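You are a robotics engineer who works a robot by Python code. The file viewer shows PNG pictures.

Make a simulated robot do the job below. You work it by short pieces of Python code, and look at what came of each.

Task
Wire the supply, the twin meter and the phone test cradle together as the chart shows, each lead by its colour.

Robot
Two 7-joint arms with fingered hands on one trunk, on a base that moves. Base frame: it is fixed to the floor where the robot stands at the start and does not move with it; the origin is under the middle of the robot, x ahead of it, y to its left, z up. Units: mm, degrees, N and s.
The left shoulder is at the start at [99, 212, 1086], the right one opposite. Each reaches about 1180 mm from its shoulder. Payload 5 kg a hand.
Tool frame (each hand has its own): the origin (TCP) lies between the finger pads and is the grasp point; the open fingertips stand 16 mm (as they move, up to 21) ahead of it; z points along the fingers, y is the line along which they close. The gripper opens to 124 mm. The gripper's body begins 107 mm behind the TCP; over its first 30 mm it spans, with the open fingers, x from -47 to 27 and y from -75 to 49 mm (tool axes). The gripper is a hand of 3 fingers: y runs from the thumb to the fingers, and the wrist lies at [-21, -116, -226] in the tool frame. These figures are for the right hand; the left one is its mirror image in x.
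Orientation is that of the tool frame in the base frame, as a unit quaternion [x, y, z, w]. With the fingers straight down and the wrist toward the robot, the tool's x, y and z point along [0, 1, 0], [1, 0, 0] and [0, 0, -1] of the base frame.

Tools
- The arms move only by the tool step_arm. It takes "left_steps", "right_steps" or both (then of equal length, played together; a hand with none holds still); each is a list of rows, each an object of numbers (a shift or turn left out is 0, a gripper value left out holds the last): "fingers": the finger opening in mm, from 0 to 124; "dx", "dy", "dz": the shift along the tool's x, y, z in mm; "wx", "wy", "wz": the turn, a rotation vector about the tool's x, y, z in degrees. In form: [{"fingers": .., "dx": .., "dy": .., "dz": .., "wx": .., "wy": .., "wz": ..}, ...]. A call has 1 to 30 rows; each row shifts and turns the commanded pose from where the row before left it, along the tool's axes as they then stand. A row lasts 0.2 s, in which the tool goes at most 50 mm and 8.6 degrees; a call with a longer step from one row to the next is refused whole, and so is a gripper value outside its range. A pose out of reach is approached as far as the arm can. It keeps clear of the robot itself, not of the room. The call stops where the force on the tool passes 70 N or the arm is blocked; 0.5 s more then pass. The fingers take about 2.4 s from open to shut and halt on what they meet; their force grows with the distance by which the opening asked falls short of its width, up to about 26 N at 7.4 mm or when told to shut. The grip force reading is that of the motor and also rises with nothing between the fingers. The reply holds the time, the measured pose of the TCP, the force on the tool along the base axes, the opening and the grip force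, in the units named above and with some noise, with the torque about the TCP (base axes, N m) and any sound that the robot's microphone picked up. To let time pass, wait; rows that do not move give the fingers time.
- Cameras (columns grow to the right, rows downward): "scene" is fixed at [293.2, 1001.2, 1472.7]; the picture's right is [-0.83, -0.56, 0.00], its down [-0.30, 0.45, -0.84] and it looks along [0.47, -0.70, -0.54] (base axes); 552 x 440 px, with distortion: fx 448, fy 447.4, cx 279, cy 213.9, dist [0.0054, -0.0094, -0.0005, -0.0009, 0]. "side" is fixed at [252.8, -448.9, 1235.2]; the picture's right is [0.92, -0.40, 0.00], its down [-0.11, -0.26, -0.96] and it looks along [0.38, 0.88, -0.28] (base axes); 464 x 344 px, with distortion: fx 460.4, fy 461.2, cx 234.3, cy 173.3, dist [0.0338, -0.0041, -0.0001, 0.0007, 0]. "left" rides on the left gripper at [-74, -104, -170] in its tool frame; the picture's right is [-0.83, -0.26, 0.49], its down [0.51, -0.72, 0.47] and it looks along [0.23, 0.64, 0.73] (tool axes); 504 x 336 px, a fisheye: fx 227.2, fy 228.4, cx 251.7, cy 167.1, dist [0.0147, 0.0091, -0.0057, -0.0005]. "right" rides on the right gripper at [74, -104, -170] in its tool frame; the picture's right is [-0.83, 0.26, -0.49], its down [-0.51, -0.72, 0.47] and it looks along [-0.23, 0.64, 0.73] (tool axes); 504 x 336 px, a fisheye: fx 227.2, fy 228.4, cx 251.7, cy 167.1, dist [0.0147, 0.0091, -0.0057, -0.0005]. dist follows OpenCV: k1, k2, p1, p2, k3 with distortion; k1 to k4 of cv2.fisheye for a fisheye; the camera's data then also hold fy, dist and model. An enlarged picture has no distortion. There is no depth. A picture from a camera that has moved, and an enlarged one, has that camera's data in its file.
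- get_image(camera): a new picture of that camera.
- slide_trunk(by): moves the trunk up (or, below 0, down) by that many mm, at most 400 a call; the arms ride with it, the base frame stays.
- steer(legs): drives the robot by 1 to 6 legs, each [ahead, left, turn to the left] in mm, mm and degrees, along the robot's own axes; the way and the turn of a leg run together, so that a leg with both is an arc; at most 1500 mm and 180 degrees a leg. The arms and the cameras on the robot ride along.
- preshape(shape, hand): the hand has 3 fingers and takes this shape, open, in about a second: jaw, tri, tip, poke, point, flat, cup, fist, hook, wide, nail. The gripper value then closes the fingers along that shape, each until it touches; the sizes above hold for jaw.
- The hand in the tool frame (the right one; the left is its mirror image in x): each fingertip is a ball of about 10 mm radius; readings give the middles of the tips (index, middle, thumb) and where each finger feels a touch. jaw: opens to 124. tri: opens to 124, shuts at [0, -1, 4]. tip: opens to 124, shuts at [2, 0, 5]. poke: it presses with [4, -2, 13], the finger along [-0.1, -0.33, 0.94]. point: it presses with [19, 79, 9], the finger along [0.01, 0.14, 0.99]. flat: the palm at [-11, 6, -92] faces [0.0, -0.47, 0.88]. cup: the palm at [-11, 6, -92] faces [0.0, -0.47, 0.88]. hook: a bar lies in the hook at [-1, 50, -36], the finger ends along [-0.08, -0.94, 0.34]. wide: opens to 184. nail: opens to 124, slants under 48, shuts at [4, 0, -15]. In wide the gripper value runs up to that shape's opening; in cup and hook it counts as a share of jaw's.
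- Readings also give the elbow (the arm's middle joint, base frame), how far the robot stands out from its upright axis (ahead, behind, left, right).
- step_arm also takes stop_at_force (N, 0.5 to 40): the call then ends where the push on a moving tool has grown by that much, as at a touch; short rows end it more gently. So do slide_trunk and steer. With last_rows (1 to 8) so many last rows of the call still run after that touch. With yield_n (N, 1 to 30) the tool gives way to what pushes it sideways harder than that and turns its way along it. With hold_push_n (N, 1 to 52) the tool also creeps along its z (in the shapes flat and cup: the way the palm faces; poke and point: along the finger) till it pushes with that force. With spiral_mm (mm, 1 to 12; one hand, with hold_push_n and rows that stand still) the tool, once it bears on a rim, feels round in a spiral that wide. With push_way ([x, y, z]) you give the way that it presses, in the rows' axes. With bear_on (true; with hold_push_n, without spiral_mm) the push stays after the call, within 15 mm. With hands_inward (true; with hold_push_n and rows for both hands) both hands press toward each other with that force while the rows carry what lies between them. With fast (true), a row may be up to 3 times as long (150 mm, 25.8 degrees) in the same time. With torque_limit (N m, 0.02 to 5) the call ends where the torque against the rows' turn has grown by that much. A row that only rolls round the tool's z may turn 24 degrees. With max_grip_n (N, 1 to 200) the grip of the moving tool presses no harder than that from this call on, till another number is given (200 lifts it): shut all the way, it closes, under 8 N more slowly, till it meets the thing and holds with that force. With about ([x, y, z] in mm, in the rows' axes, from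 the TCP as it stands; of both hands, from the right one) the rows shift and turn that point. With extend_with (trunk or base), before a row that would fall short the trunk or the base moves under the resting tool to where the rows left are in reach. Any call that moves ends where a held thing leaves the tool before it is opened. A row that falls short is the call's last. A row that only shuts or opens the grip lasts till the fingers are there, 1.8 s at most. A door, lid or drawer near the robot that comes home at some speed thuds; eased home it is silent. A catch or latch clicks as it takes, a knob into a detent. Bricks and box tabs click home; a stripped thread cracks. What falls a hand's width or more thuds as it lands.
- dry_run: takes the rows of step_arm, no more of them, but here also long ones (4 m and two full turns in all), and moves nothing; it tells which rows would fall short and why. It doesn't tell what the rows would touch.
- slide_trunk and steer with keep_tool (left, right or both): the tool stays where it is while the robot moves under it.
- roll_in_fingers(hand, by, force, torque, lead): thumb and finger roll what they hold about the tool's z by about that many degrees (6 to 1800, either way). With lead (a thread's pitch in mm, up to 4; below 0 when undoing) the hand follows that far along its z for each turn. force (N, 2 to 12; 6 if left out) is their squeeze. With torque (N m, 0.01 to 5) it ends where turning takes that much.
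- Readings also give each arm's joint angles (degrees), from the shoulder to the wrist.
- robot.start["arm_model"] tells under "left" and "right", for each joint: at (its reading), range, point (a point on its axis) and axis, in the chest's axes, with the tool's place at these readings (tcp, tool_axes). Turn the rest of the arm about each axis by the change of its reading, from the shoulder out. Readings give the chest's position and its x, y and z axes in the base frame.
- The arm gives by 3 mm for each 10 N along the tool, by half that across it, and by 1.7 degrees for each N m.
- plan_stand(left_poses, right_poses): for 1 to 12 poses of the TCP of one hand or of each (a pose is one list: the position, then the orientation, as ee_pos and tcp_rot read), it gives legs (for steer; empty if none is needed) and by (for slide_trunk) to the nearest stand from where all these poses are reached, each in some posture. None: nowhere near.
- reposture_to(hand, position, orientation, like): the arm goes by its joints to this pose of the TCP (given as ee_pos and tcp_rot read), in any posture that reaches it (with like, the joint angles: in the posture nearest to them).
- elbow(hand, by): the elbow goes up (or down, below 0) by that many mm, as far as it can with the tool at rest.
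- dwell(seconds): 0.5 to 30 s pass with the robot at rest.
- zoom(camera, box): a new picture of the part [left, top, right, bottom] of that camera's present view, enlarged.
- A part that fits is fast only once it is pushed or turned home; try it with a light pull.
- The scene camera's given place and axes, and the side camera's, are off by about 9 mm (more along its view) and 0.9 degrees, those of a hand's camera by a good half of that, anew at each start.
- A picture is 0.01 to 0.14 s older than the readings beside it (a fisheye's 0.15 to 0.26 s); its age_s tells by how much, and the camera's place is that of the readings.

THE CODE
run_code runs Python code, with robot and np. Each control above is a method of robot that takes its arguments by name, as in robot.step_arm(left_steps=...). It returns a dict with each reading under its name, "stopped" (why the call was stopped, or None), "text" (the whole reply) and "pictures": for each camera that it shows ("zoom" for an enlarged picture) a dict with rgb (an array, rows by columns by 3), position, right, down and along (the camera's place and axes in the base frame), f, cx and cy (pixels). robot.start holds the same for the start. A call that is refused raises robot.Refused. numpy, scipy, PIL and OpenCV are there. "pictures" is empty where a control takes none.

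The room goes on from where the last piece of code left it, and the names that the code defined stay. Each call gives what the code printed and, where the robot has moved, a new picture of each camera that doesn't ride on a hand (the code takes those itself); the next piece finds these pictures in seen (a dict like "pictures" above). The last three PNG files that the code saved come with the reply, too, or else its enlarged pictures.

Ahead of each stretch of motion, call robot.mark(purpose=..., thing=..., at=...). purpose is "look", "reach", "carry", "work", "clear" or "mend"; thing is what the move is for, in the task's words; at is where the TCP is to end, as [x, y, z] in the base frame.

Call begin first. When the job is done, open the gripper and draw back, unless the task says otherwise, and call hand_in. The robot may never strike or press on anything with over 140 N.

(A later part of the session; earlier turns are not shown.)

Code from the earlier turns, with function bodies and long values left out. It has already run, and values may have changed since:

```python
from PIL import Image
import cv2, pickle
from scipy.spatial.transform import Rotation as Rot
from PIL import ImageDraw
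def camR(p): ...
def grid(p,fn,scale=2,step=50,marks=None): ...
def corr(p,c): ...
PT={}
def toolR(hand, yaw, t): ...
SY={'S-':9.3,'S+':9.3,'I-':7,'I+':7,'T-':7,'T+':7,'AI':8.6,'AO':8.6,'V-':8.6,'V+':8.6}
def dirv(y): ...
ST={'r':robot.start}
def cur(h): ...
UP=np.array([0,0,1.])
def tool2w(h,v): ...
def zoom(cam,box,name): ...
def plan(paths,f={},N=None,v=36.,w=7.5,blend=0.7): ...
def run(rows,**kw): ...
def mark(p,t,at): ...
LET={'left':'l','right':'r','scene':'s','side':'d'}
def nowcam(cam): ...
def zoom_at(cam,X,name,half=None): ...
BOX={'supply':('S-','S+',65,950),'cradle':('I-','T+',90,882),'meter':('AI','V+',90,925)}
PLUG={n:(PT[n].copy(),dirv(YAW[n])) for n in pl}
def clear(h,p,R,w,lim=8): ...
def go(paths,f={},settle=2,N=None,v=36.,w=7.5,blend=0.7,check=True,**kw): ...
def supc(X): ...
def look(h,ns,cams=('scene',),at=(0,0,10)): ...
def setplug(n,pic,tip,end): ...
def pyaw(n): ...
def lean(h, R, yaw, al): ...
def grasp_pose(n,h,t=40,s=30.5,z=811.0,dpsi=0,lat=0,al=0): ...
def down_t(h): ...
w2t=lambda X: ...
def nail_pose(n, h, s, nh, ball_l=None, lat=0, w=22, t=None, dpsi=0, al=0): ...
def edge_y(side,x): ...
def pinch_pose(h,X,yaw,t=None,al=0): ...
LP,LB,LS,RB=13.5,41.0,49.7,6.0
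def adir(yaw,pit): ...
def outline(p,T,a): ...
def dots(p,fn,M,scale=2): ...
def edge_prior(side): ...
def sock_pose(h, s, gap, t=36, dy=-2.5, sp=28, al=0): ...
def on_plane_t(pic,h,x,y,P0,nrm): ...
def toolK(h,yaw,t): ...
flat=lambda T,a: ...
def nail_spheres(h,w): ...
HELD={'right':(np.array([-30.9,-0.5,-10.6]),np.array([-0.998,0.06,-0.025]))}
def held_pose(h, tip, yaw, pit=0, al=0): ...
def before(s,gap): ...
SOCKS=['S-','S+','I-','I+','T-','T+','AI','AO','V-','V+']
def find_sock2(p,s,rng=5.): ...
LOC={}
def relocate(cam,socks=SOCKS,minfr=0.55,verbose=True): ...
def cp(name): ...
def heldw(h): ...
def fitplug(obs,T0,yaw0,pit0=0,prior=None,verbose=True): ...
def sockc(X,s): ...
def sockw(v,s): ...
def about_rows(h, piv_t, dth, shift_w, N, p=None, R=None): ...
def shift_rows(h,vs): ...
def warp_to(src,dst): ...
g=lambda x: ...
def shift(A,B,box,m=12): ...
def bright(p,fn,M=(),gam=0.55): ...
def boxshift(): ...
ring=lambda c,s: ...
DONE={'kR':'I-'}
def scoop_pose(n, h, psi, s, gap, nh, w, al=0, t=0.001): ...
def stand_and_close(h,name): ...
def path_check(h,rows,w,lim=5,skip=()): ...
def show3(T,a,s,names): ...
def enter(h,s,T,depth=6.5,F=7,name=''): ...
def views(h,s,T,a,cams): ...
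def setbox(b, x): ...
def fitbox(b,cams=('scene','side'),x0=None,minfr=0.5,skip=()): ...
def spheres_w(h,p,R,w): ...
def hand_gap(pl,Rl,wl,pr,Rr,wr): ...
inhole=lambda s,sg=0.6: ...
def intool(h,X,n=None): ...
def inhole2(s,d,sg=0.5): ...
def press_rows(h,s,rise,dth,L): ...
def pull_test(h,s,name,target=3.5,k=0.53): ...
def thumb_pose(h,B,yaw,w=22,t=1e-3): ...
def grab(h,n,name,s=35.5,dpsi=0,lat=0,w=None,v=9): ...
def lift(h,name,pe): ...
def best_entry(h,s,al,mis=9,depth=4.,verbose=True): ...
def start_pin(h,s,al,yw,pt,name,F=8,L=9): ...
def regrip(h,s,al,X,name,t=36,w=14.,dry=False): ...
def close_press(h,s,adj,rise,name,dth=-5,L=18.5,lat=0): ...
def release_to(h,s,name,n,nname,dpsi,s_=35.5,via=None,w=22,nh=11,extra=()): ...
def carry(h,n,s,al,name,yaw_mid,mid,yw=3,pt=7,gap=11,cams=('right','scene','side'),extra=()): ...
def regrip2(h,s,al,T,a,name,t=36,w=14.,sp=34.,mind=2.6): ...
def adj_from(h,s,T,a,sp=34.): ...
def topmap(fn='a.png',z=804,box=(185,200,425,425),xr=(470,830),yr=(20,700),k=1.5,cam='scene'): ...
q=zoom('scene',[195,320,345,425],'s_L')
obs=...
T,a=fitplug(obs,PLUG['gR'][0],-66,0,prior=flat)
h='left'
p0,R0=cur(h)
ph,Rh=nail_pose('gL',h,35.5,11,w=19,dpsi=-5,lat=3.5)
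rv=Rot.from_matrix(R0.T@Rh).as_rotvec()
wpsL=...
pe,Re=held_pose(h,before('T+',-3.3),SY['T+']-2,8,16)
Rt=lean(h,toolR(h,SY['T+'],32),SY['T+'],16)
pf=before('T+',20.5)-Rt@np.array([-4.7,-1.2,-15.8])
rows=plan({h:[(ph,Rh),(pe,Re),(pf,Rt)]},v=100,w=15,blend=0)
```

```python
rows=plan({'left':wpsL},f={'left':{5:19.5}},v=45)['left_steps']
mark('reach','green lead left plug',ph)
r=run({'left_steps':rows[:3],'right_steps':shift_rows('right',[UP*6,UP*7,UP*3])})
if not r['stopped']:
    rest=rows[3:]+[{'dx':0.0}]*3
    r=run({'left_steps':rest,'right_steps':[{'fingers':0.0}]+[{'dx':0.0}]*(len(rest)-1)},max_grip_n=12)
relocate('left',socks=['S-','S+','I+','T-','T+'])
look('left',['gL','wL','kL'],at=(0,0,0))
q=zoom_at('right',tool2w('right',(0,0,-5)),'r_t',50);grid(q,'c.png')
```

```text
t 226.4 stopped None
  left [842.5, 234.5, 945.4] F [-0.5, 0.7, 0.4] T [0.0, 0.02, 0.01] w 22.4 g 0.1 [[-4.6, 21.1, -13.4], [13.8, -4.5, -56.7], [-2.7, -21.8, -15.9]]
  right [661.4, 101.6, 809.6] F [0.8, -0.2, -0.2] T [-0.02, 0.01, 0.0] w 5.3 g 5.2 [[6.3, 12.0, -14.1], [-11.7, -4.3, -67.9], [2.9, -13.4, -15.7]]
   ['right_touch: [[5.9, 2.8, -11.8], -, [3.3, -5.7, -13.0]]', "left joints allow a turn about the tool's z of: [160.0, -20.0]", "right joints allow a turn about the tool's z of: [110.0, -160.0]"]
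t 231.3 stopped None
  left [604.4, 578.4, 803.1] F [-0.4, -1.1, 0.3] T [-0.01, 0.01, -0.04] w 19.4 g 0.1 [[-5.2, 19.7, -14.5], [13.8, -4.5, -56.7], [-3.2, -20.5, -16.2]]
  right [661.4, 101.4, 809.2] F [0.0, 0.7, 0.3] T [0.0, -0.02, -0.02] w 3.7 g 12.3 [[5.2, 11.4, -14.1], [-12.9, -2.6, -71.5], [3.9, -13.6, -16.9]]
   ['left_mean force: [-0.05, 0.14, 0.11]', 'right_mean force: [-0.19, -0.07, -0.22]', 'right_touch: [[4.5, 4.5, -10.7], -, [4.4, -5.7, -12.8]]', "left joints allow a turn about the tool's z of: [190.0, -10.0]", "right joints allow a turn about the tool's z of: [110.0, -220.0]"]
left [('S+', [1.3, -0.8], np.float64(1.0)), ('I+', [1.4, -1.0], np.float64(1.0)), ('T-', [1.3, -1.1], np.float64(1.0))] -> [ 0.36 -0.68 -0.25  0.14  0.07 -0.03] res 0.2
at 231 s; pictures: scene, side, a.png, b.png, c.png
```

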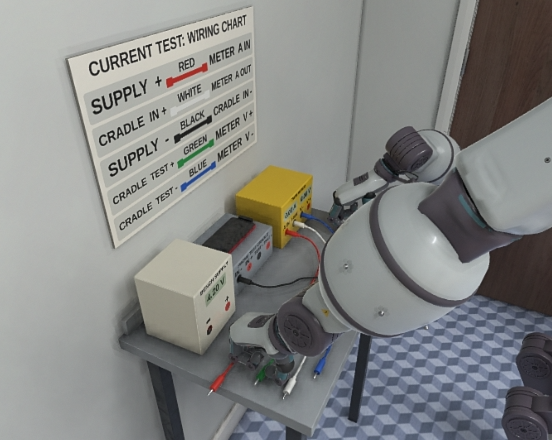

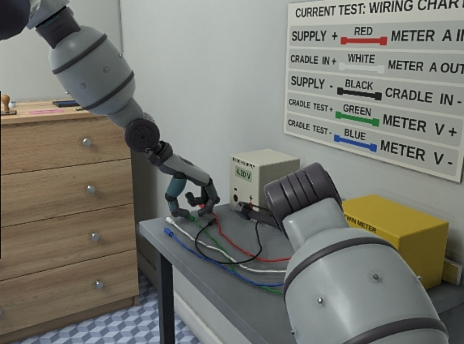

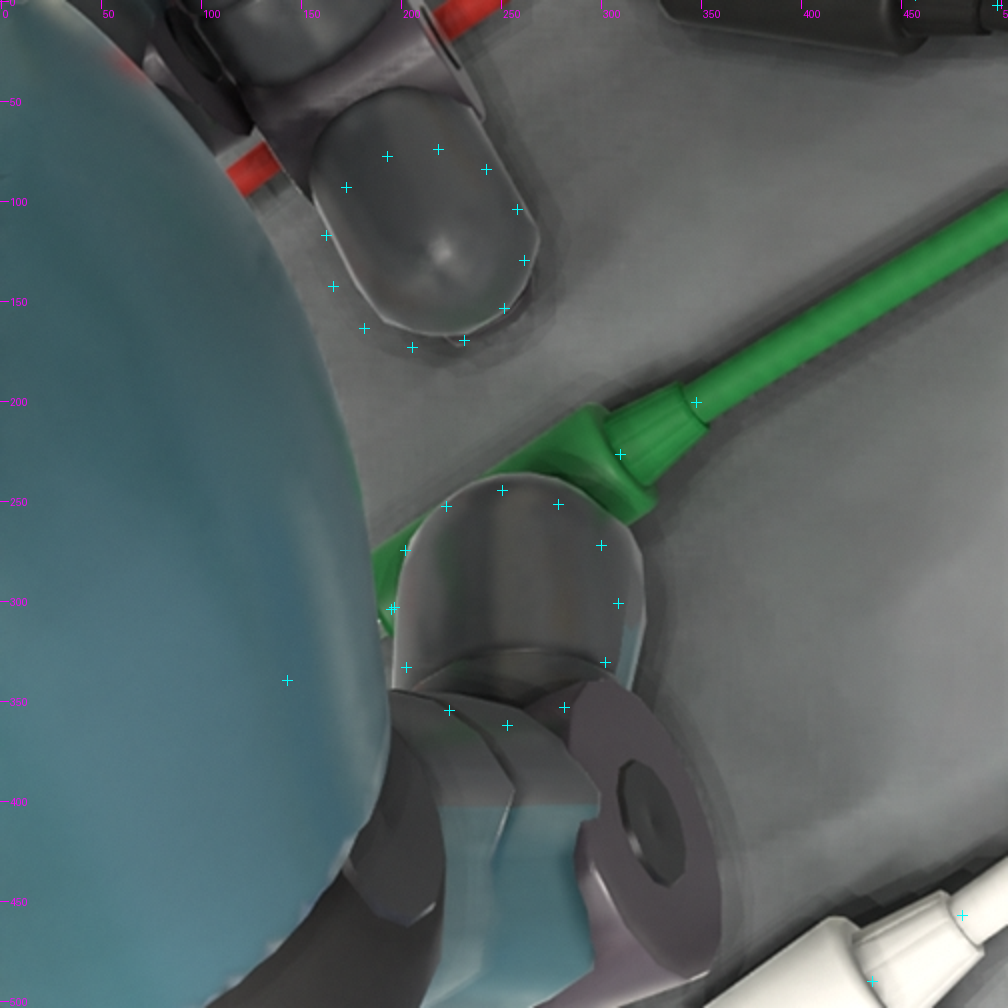

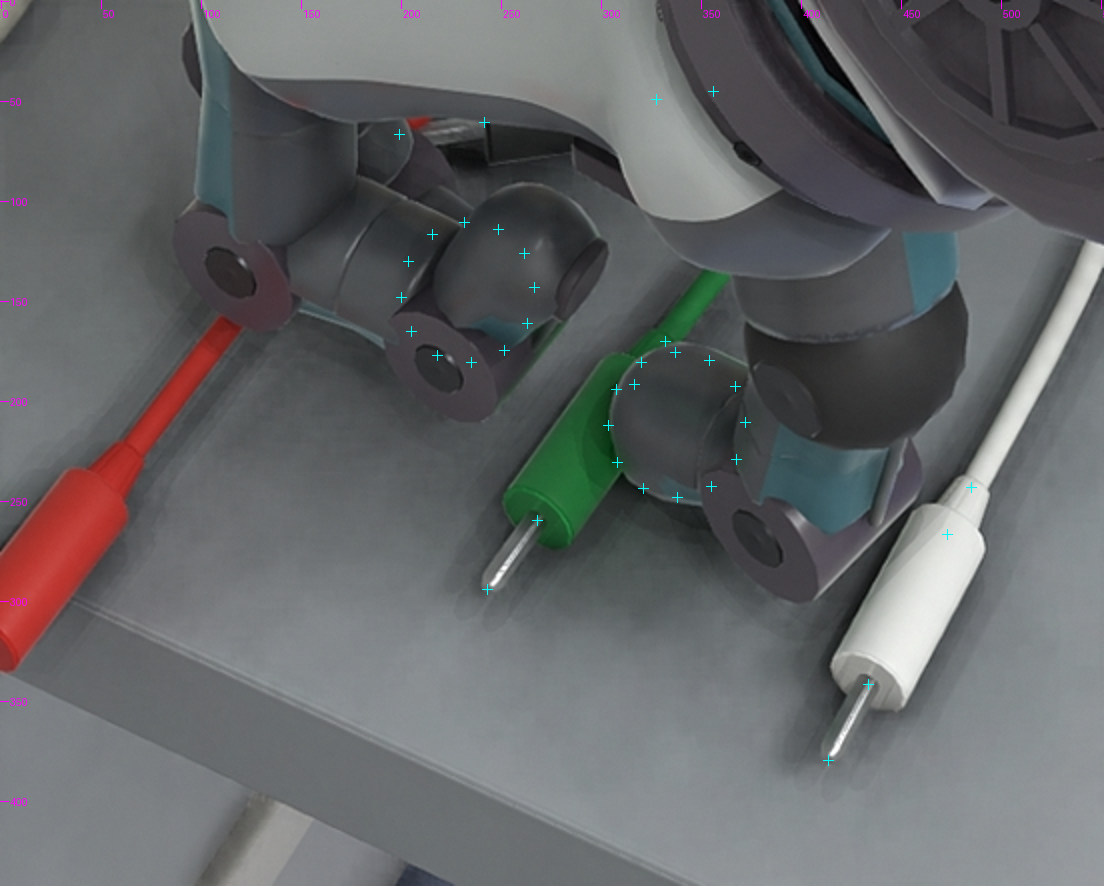

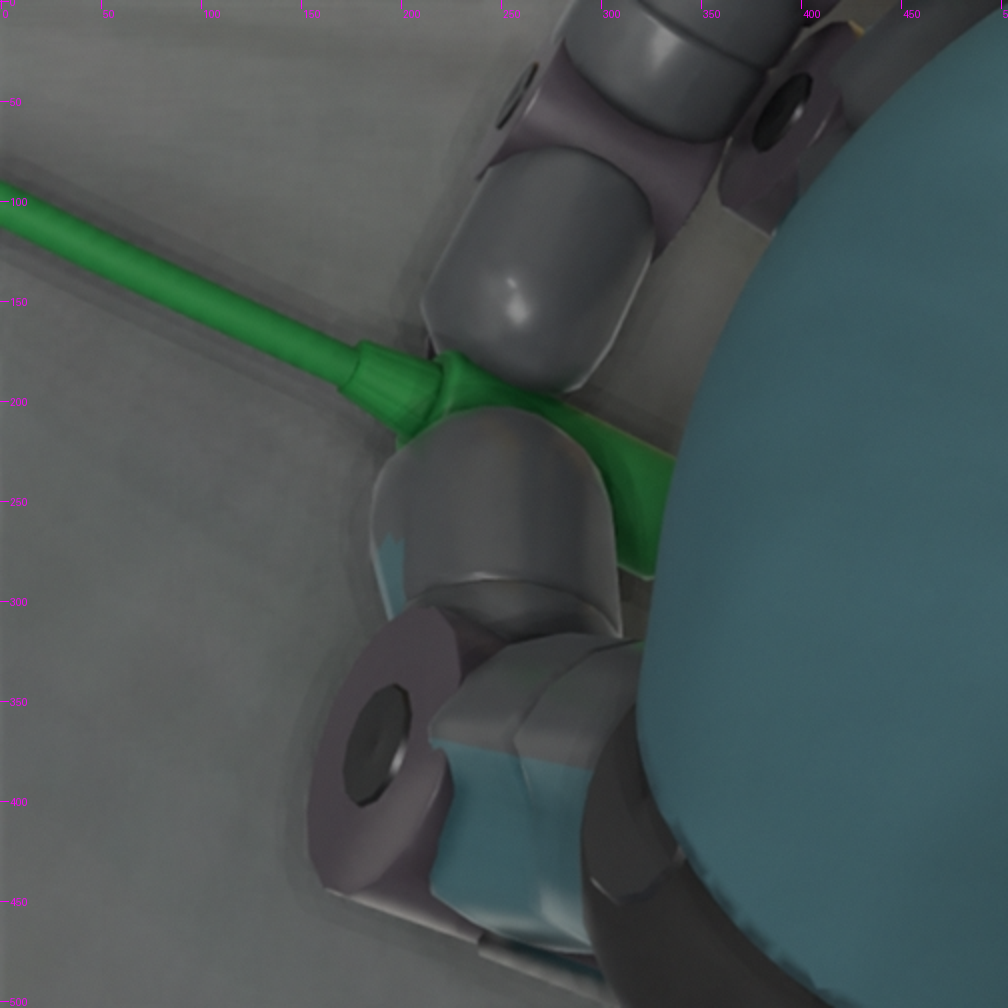

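```python
h='left'
obs=[('l_t',LS,694,405),('l_t','b',595,404),('l_t','b',654,505),('l_t','e',500,465),('l_t','e',400,533),('s_t',0,489,589),('s_t','f',504,497),('s_t','f',568,545),('s_t','e',560,420)]
T,a=fitplug(obs,PLUG['gL'][0],94,0,prior=flat);PLUG['gL']=(T,a)
print(intool(h,T-a*35,'l_t'),cur(h)[1].T@(T-a*35-cur(h)[0]))
r=grab(h,'gL','green lead left plug',35.5,-5,lat=2.5)
look(h,['gL'],at=(0,0,-5))
```

```text
tip [596.42 605.8  805.73] yaw 94.0 pitch 0.2 sd [0.26 0.21 0.27 0.55 0.53]
  res l/49.7:[0.5, 0.0] l/b:[0.3] l/b:[0.8] l/e:[0.1] l/e:[0.3] s/0:[-1.1, 0.5] s/f:[1.3] s/f:[0.8] s/e:[0.6]
[-6.47 -5.96 -2.24] [-7.63 -5.36 -2.61]
t 232.0 stopped None
  left [601.8, 574.2, 798.5] F [-0.3, 0.9, -0.6] T [0.01, 0.0, 0.01] w 19.4 g 0.0 [[-5.2, 19.7, -14.5], [13.8, -4.5, -56.7], [-3.2, -20.5, -16.2]]
   ['right_touch: [[4.5, 4.2, -11.0], -, [3.6, -6.4, -13.0]]', "left joints allow a turn about the tool's z of: [190.0, -10.0]"]
t 233.0 stopped None
  left [601.0, 572.9, 796.1] F [0.7, 0.5, 3.2] T [0.03, -0.03, 0.04] w 19.4 g 0.0 [[-5.2, 19.7, -14.5], [13.8, -4.5, -56.7], [-3.2, -20.5, -16.2]]
   ['left_mean force: [0.23, -0.04, 0.59]', 'left_touch: [[-9.6, 14.6, -4.8], -, [-0.6, -54.3, -14.2]]', 'right_mean force: [-0.23, -0.2, 0.04]', 'right_touch: [[4.9, 4.3, -10.3], -, [3.8, -6.3, -13.0]]', "left joints allow a turn about the tool's z of: [190.0, -10.0]"]
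  stand z 796.1
t 234.4 stopped None
  left [601.9, 574.4, 795.6] F [0.7, -0.8, 0.8] T [-0.02, 0.01, 0.03] w 8.2 g 4.9 [[-5.3, 10.9, -15.0], [12.9, -4.7, -60.3], [-2.9, -14.4, -17.5]]
   ['left_mean force: [0.78, -0.46, 2.25]', 'left_touch: [[-7.2, 6.1, -11.3], -, [-2.2, -6.5, -13.7]]', 'right_mean force: [-0.22, 0.17, -0.05]', 'right_touch: [[4.6, 4.4, -10.8], -, [3.8, -5.3, -13.4]]', "left joints allow a turn about the tool's z of: [190.0, -10.0]"]
at 234 s; pictures: scene, side, a.png, b.png
```

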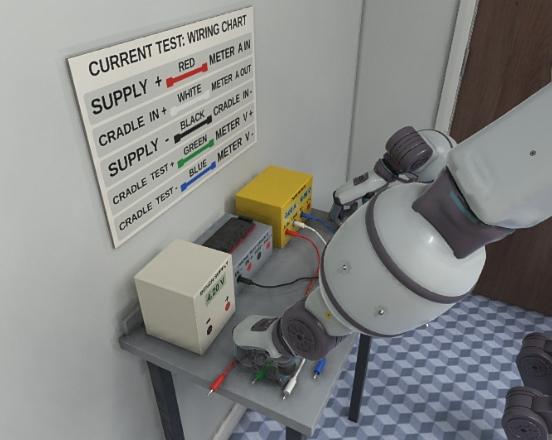

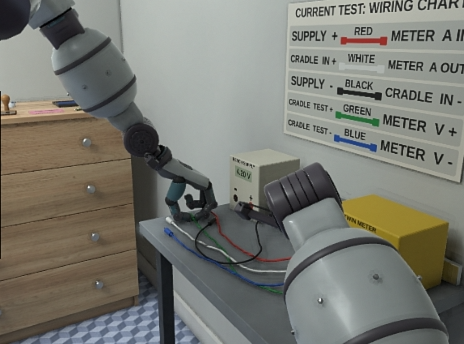

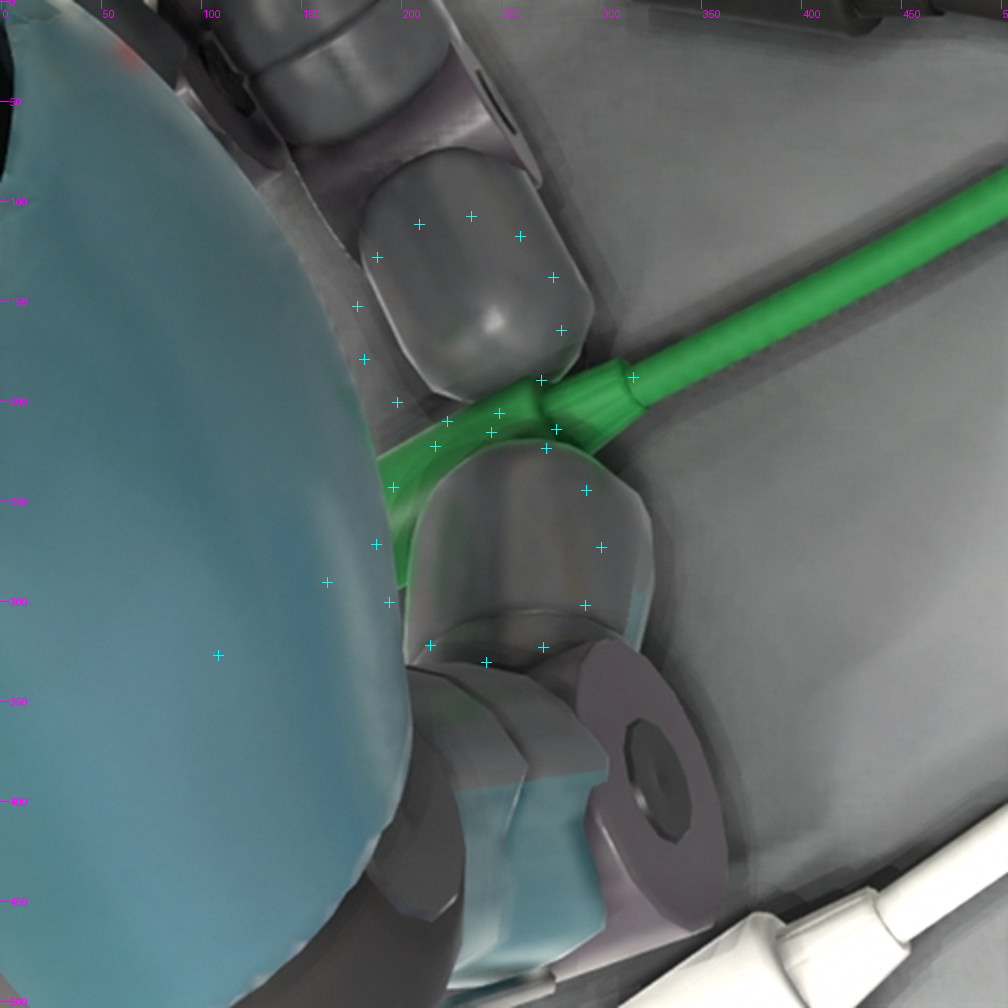

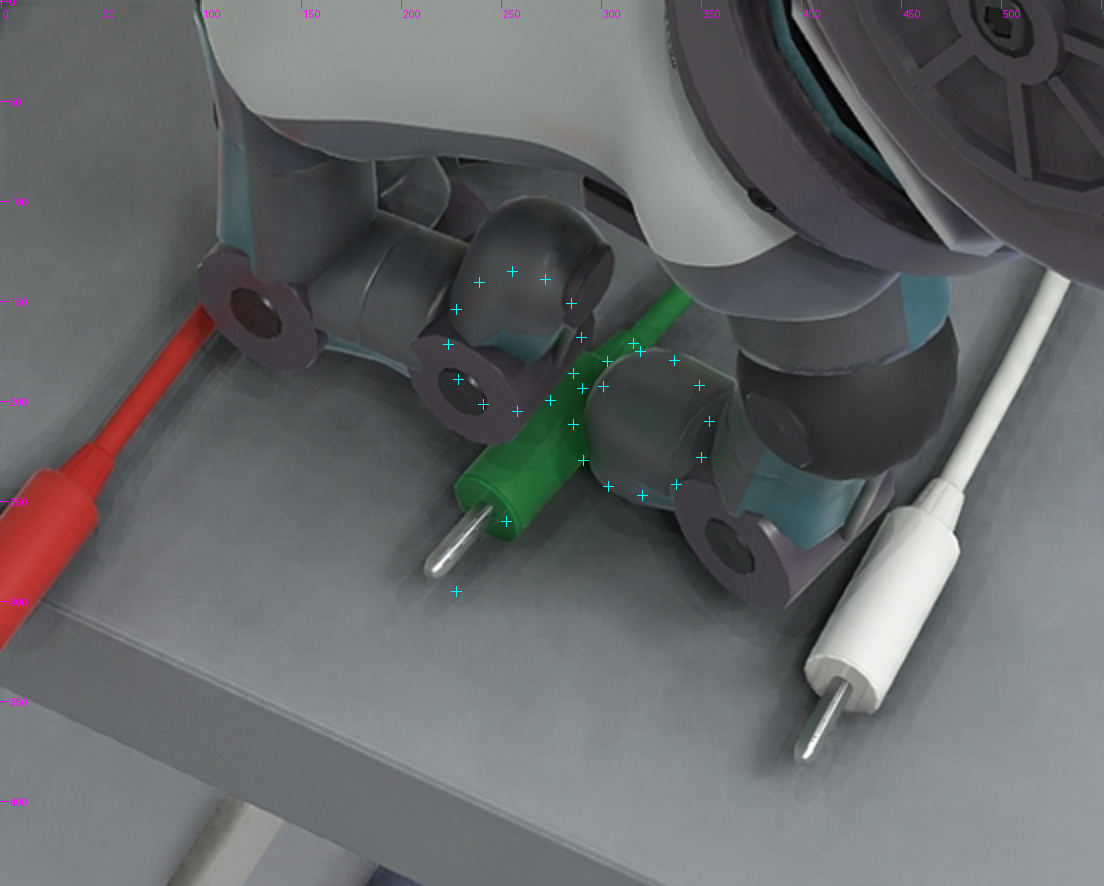

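```python
relocate('left',socks=['S-','S+','I+','T-','T+']);relocate('scene',socks=['S-','S+','I+','T-','T+'],verbose=False)
obs=[('l_t',LS,634,384),('l_t','b',528,378),('l_t','e',400,446),('l_t','e',400,588),('s_t',0,428,574),('s_t','f',454,487),('s_t','f',518,538),('s_t','e',560,476)]
T,a=fitplug(obs,PLUG['gL'][0],90,0)
p,R=cur(h);print(intool(h,T,'l_t'),intool(h,T-a*41.5,'l_t'),R.T@(T-p),R.T@a)
q=zoom_at('left',tool2w('left',(0,0,-5)),'l_t',50);dots(q,'a.png',outline(cp('l_t'),T,a))
```

```text
left [('S+', [0.0, -0.8], np.float64(1.0)), ('I+', [-0.0, -0.8], np.float64(1.0)), ('T-', [-0.2, -1.0], np.float64(1.0))] -> [-0.2  -0.26 -0.18  0.06 -0.01 -0.06] res 0.5
tip [600.38 606.46 807.11] yaw 91.7 pitch 5.3 sd [0.65 0.5  1.03 2.44 3.73]
  res l/49.7:[0.3, 0.0] l/b:[0.1] l/e:[0.1] l/e:[2.4] s/0:[1.0, 0.9] s/f:[0.8] s/f:[2.2] s/e:[-2.2]
[ 32.18  -2.38 -10.99] [-9.11 -0.37 -7.32] [ 32.07  -2.1  -11.38] [ 0.99 -0.05 -0.09]
at 234 s; pictures: a.png
```

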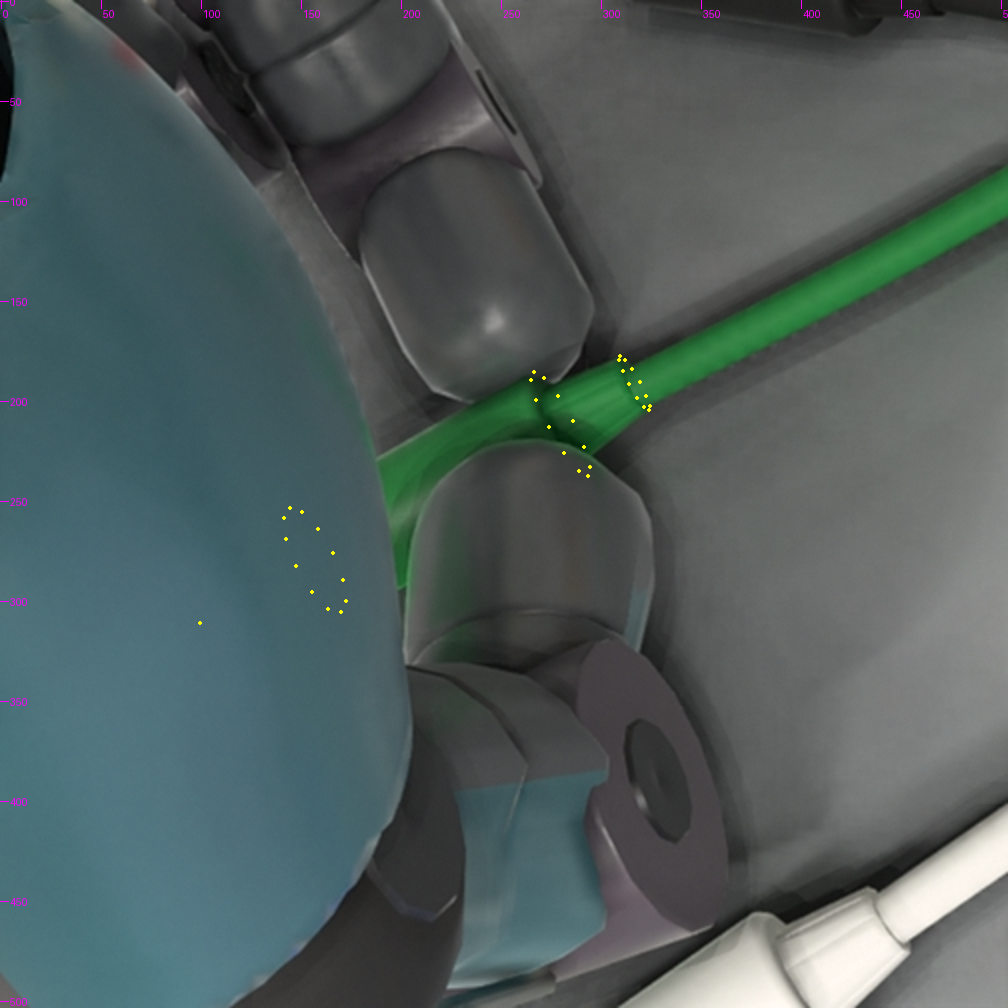

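```python
h='left';HELD[h]=(np.array([32.1,-0.5,-12.5]),np.array([0.995,0.0,-0.04]))
for yaw in (100,110,120):
  for al in (10,20):
    pin=np.array([664,574,838.]);pe,Re=held_pose(h,pin+dirv(yaw)*36,yaw,0,al)
    p,R=cur(h);rows=plan({h:[(p+[0,0,22],R,8),(pe,Re,15)]})
    print(yaw,al,[c for c in clear(h,pe,Re,5,8) if c[2] in BOX],robot.dry_run(**rows)['text'][:150].split('\n')[0])
```

```text
100 10 [(1.5, 'pip', 'supply')] every row is in reach
100 20 [] every row is in reach
110 10 [(1.9, 'pip', 'supply')] every row is in reach
110 20 [] every row is in reach
120 10 [(3.6, 'pip', 'supply')] left hand would fall short: row 8, 9 (row 8: joint 2, 5 at its end (1 is at the shoulder); short by 13.0 mm and 6.0 degrees; another posture of the ar
120 20 [] left hand would fall short: row 9 (row 9: joint 2, 5 at its end (1 is at the shoulder); short by 10.0 mm and 6.0 degrees; another posture of the arm r
at 234 s; pictures: scene, side
```

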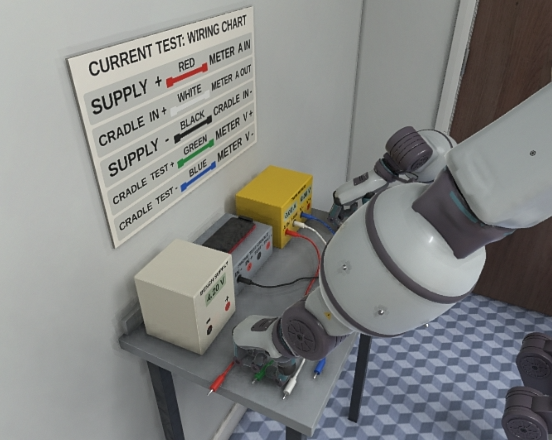

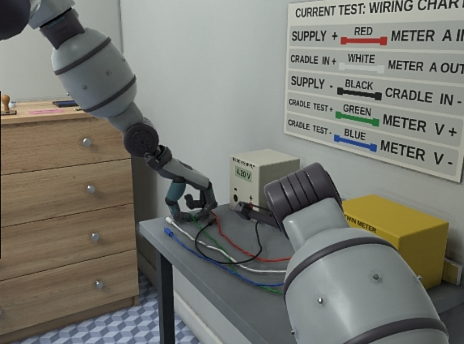

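```python
pin=np.array([667,574,838.]);pe,Re=held_pose(h,pin+dirv(108)*36,108,0,20)
if lift(h,'green lead left plug to CRADLE TEST+',pe):
    r=go({h:[(pe,Re,14)]},f={h:0},settle=2,max_grip_n=12,w=6)
def wide(cam,fn):
    q=robot.get_image(camera=cam)['pictures'][cam];H,W=q['rgb'].shape[:2];Image.fromarray(q['rgb']).resize((W*2,H*2),Image.LANCZOS).save(fn)
wide('left','a.png')
q=zoom_at('side',[630,480,820],'d_t',60);grid(q,'b.png')
```

```text
t 235.5 stopped None
  left [601.3, 574.0, 815.2] F [-0.3, -0.6, -0.7] T [0.03, -0.01, -0.01] w 7.3 g 5.4 [[-5.3, 10.9, -15.0], [12.4, -4.2, -69.1], [-2.9, -14.4, -17.5]]
   ['left_touch: [[-4.7, 5.1, -12.7], -, [-2.6, -5.9, -14.4]]', 'right_touch: [[3.7, 4.6, -10.5], -, [4.7, -5.4, -13.2]]', "left joints allow a turn about the tool's z of: [190.0, -10.0]"]
t 237.5 stopped None
  left [668.9, 578.6, 828.7] F [-0.3, -0.8, -0.4] T [-0.04, -0.04, -0.01] w 3.5 g 12.1 [[-7.5, 11.1, -14.3], [13.4, -2.8, -71.1], [-1.8, -14.2, -17.5]]
   ['left_mean force: [0.02, -0.23, 0.02]', 'left_touch: [[-5.1, 3.7, -12.3], -, [-2.6, -6.2, -12.9]]', 'right_mean force: [-0.21, 0.05, -0.12]', 'right_touch: [[3.6, 3.4, -11.0], -, [4.3, -6.0, -12.9]]', "left joints allow a turn about the tool's z of: [30.0, 0.0]"]
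at 238 s; pictures: scene, side, a.png, b.png
```

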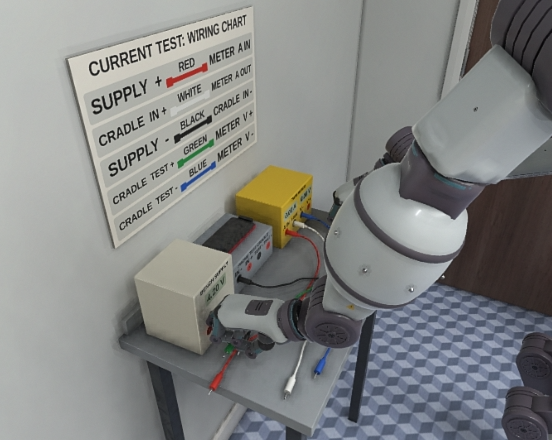

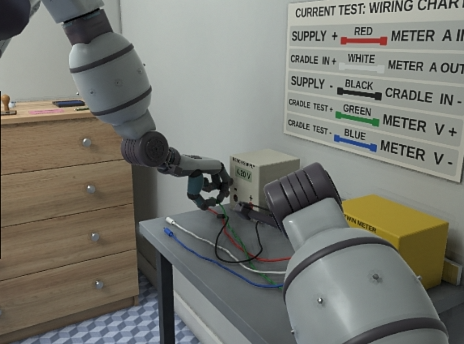

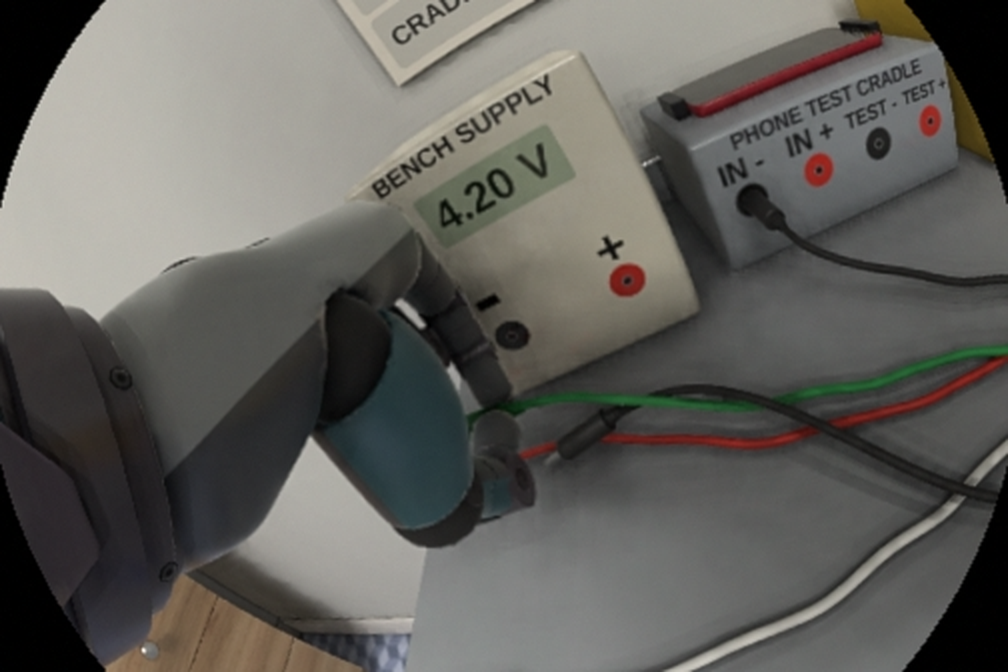

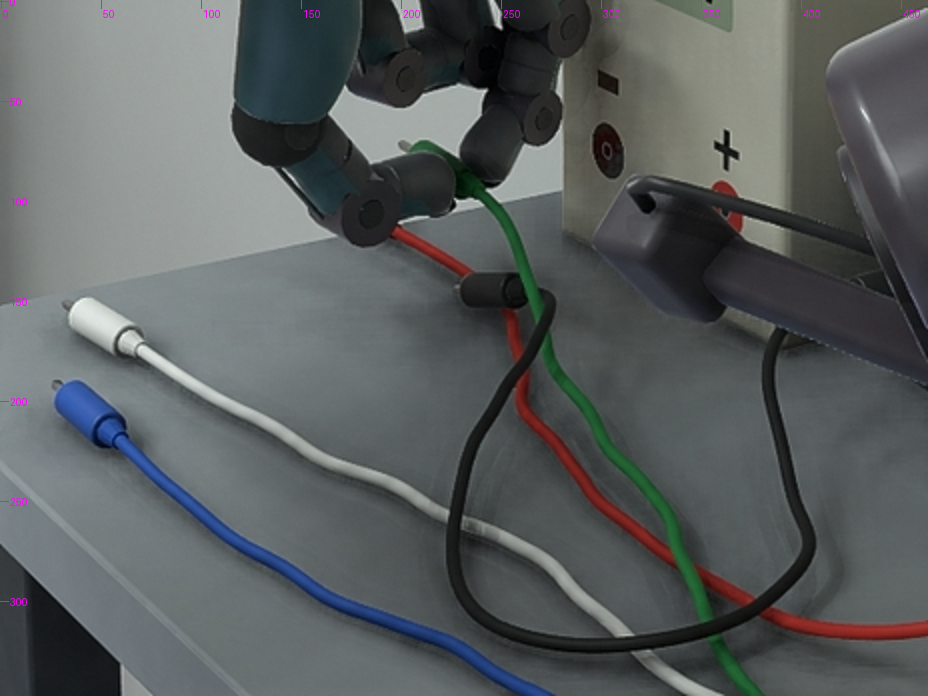

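```python
h='left'
pin=np.array([599,571,808.5]);pe,Re=held_pose(h,pin+dirv(90)*36,90,0,0)
pm,Rm=held_pose(h,np.array([612,572,840])+dirv(94)*36,94,0,4)
mark('mend','green lead left plug: lay it back, the black lead lies over it',pe)
r=go({h:[(pm,Rm,16),(pe+[0,0,14],Re,14),(pe,Re,7)]},settle=2,stop_at_force=4,w=6)
wide('left','a.png')
q=zoom_at('side',[630,480,820],'d_t',60);grid(q,'b.png')
```

```text
t 241.8 stopped None
  left [600.7, 573.6, 796.9] F [-0.2, -0.2, 0.1] T [0.03, -0.04, 0.03] w 4.2 g 12.3 [[-6.3, 11.0, -14.2], [13.4, -2.8, -71.1], [-2.8, -13.5, -16.8]]
   ['left_mean force: [-0.16, 0.36, 0.06]', 'left_touch: [[-4.9, 3.7, -11.7], -, [-4.6, -5.5, -13.7]]', 'right_mean force: [-0.27, -0.14, -0.4]', 'right_touch: [[4.4, 3.4, -9.3], -, [4.5, -6.3, -13.0]]', "left joints allow a turn about the tool's z of: [190.0, -20.0]"]
at 242 s; pictures: scene, side, a.png, b.png
```

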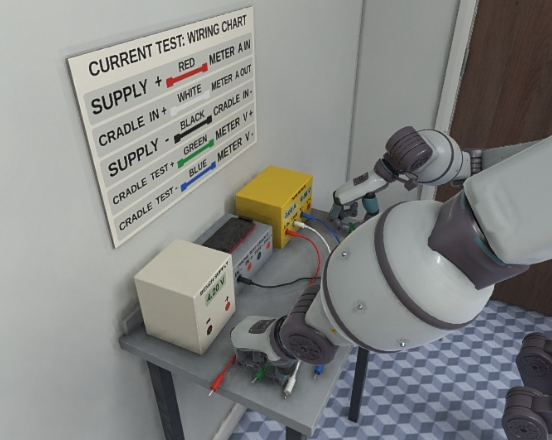

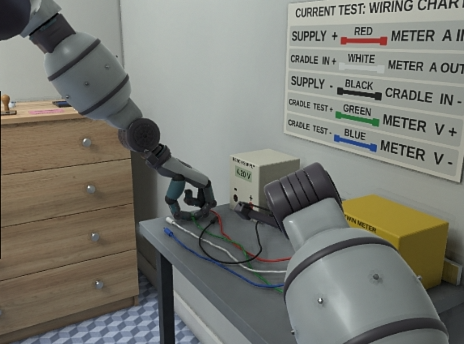

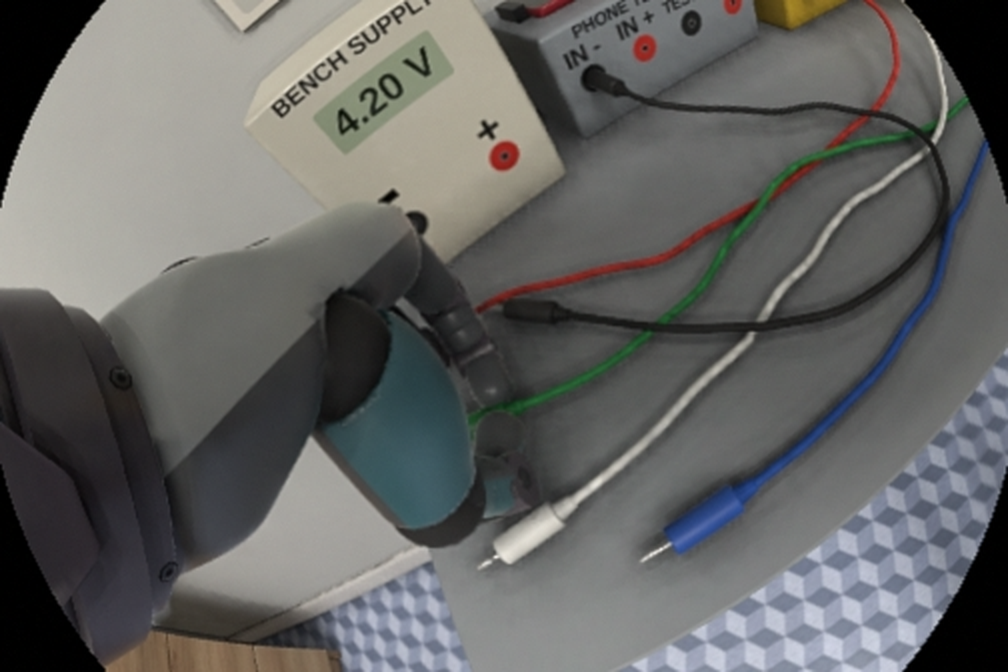

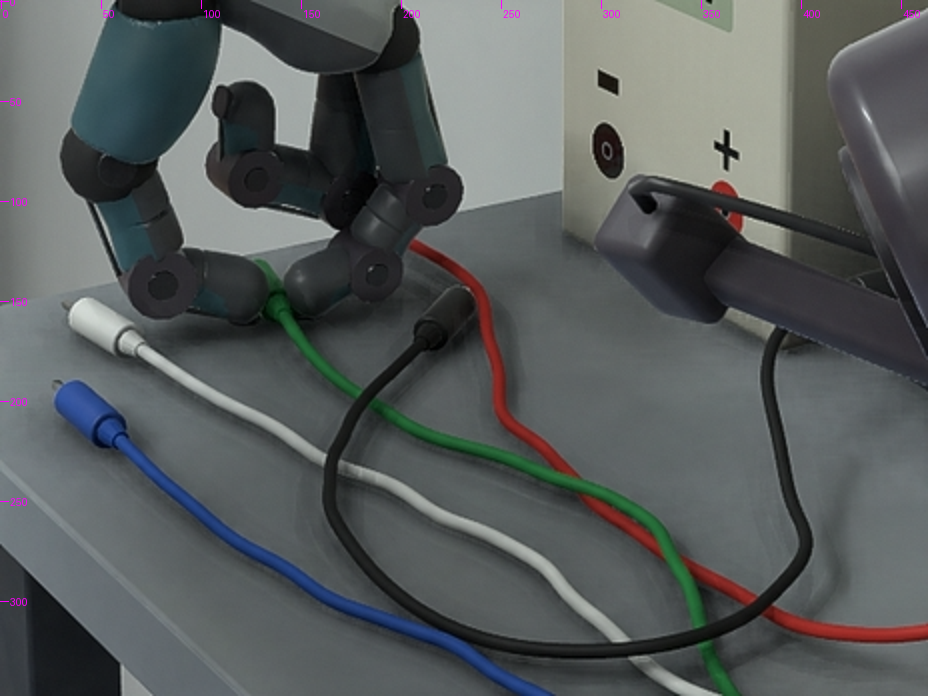

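```python
topmap('a.png');wide('scene','b.png');wide('left','c.png')
print(cur('left'),cur('right'))
print({k:(v[0].round(1),round(pyaw(k),1)) for k,v in PLUG.items()})
print(BOX)
print(ST['r']['text'])
```

```text
(array([600.7, 573.6, 796.9]), array([[-0.  ,  1.  ,  0.  ],
       [ 1.  ,  0.  , -0.04],
       [-0.04,  0.  , -1.  ]])) (array([661.5, 101.4, 809.2]), array([[-0.46,  0.89, -0.  ],
       [ 0.89,  0.46,  0.  ],
       [ 0.  ,  0.  , -1.  ]]))
{'rL': (array([649.9, 666.1, 806. ]), np.float64(95.5)), 'rR': (array([787.4, 231.6, 840. ]), np.float64(6.4)), 'kL': (array([656.8, 547. , 806. ]), np.float64(43.7)), 'kR': (array([777.5, 432.8, 839.8]), np.float64(7.1)), 'gL': (array([596.4, 605.8, 805.7]), np.float64(94.0)), 'gR': (array([675.2,  71.2, 806. ]), np.float64(-65.5)), 'wL': (array([540.1, 601.5, 806. ]), np.float64(98.3)), 'wR': (array([792.4, 187.8, 839.9]), np.float64(6.4)), 'bL': (array([517. , 537.5, 806. ]), np.float64(97.0)), 'bR': (array([797.3, 144.1, 839.8]), np.float64(6.4))}
{'supply': ('S-', 'S+', 65, 950), 'cradle': ('I-', 'T+', 90, 882), 'meter': ('AI', 'V+', 90, 925)}
t: 241.8
left_ee_pos: [600.7, 573.6, 796.9]
left_tcp_rot: [0.706, 0.708, -0.015, 0.016]
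left_force: [-0.2, -0.2, 0.1]
left_mean force: [-0.16, 0.36, 0.06]
left_wrist_torque: [0.03, -0.04, 0.03]
left_gripper_width: 4.2
left_finger_force: 12.3
left_shape: nail
left_fingertips: [[-6.3, 11.0, -14.2], [13.4, -2.8, -71.1], [-2.8, -13.5, -16.8]]
left_touch: [[-4.9, 3.7, -11.7], -, [-4.6, -5.5, -13.7]]
left_joint angles: [20.8, 130.1, -30.0, 115.1, 133.2, 0.7, -7.6]
left_elbow: [207.3, 590.2, 1363.5]
right_ee_pos: [661.5, 101.4, 809.2]
right_tcp_rot: [0.519, 0.855, 0.001, -0.001]
right_force: [0.1, 0.1, 0.5]
right_mean force: [-0.27, -0.14, -0.4]
right_wrist_torque: [-0.02, 0.0, 0.01]
right_gripper_width: 3.5
right_finger_force: 12.7
right_shape: nail
right_fingertips: [[6.8, 10.6, -14.4], [-12.9, -2.6, -71.5], [4.2, -13.7, -16.4]]
right_touch: [[4.4, 3.4, -9.3], -, [4.5, -6.3, -13.0]]
right_joint angles: [91.3, 22.0, -59.4, 118.9, 37.4, -93.4, 46.8]
right_elbow: [482.3, -364.8, 844.5]
left joints allow a turn about the tool's z of: [190.0, -20.0]
trunk travel left (down, up): [-278.0, 285.0]
robot x, y, heading: [0.1, 0.8, -0.1]
stands out: [721.0, 297.0, 696.0, 448.0]
chest position: [81.2, 1.1, 1100.3]
chest axes: [[0.8088, 0.0, -0.5881], [0.0, 1.0, -0.0001], [0.5881, 0.0001, 0.8088]]
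at 242 s; pictures: a.png, b.png, c.png
```

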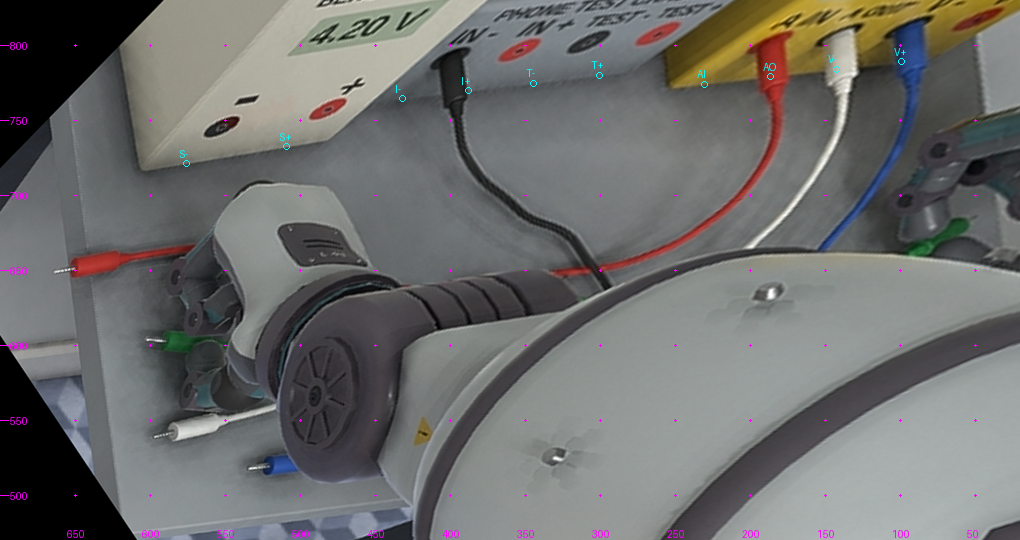

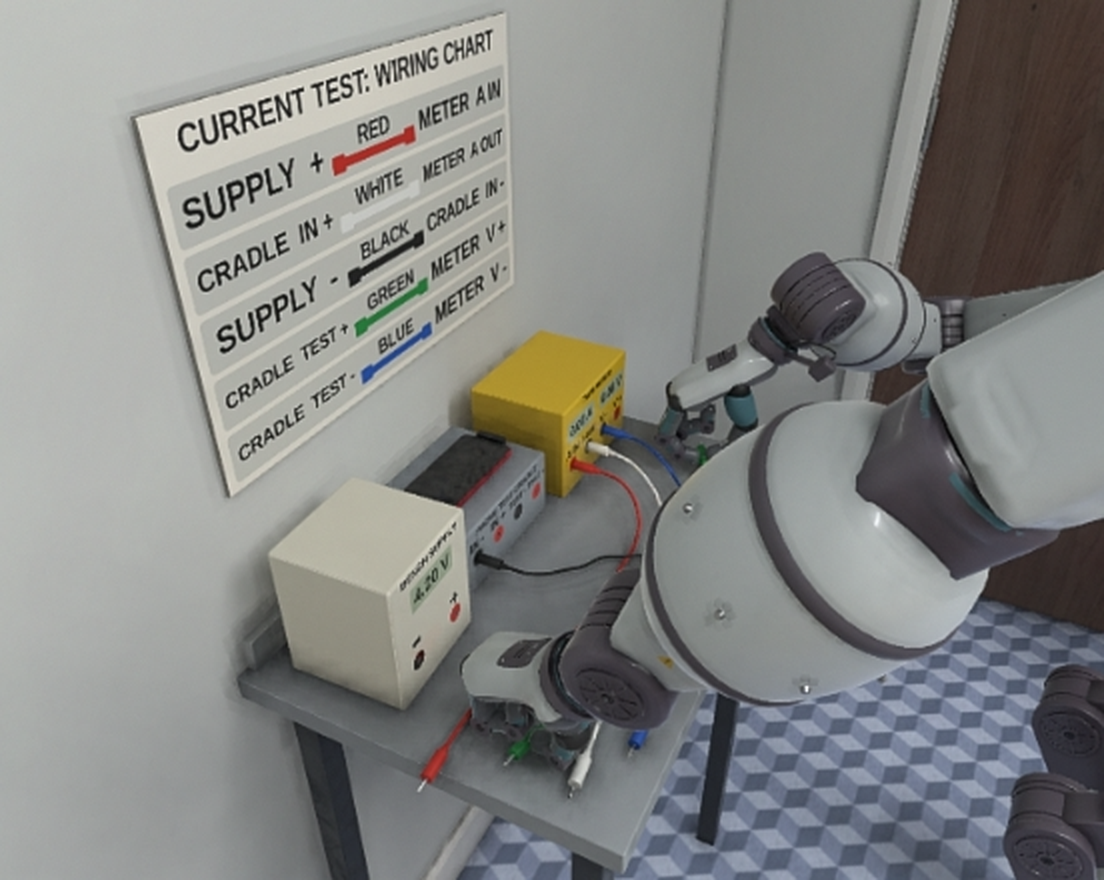

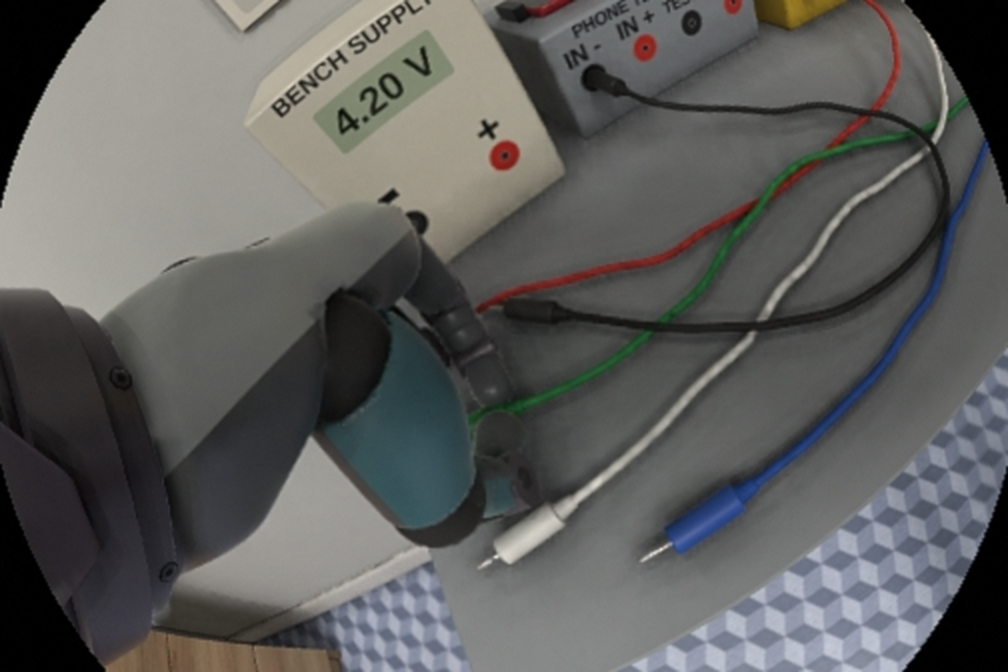

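```python
def projN(p,W):
    c=(W-p['position'])@camR(p).T
    if p.get('model')=='fisheye':
        r=np.hypot(c[...,0],c[...,1])+1e-9;t=np.arctan2(r,c[...,2]);k=p['dist']
        td=t*(1+k[0]*t**2+k[1]*t**4+k[2]*t**6+k[3]*t**8)
        return p['f']*td*c[...,0]/r+p['cx'],p['fy']*td*c[...,1]/r+p['cy']
    x,y=c[...,0]/c[...,2],c[...,1]/c[...,2]
    if 'dist' in p:
        k1,k2,p1,p2,k3=p['dist'];r2=x*x+y*y;s=1+k1*r2+k2*r2*r2+k3*r2**3
        x,y=x*s+2*p1*x*y+p2*(r2+2*x*x),y*s+p1*(r2+2*y*y)+2*p2*x*y
        return p['f']*x+p['cx'],p['fy']*y+p['cy']
    return p['f']*x+p['cx'],p['f']*y+p['cy']
def handmap(cam,fn='a.png',z=803,xr=(440,800),yr=(150,720),k=1.8,gam=0.8):
    q=robot.get_image(camera=cam)['pictures'][cam];c=nowcam(cam);L=LET[cam]
    if L in LOC and LOC[L][0]==ST['r']['t']: c=corr(c,LOC[L][1])
    Y,X=np.meshgrid(np.arange(yr[1],yr[0],-1/k),np.arange(xr[1],xr[0],-1/k));W=np.stack([X,Y,np.full_like(X,z)],-1)
    u,v=projN(c,W);im=cv2.remap(np.asarray(q['rgb']),u.astype('f4'),v.astype('f4'),cv2.INTER_CUBIC)
    im=Image.fromarray((255*(im/255.)**gam).astype('u1'));d=ImageDraw.Draw(im)
    for x in range(int(np.ceil(xr[0]/50)*50),xr[1],50):
        d.text((2,(xr[1]-x)*k-5),str(x),fill=(255,0,255))
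        for y in range(int(np.ceil(yr[0]/50)*50),yr[1],50): u,v=(yr[1]-y)*k,(xr[1]-x)*k;d.ellipse([u-1,v-1,u+1,v+1],fill=(255,0,255))
    for y in range(int(np.ceil(yr[0]/50)*50),yr[1],50): d.text(((yr[1]-y)*k-8,im.size[1]-12),str(y),fill=(255,0,255))
    for s_ in SOCKS: u,v=(yr[1]-PT[s_][1])*k,(xr[1]-PT[s_][0])*k;d.ellipse([u-3,v-3,u+3,v+3],outline=(0,255,255));d.text((u-8,v-16),s_,fill=(0,255,255))
    im.save(fn)
relocate('left',socks=[x for x in SOCKS if x not in DONE.values()])
handmap('left','a.png')
p=zoom_at('left',[635,525,806],'l_t',45);bright(p,'b.png',outline(cp('l_t'),*PLUG['kL']),0.6)
p=zoom_at('side',[635,525,806],'d_t',40);bright(p,'c.png',outline(cp('d_t'),*PLUG['kL']),0.6)
```

```text
left [('S+', [0.1, -0.1], np.float64(1.0)), ('I+', [0.9, -0.2], np.float64(1.0)), ('T-', [1.2, -0.4], np.float64(1.0))] -> [-0.36  0.74 -1.1   0.09  0.12 -0.01] res 0.3
at 242 s; pictures: a.png, b.png, c.png
```

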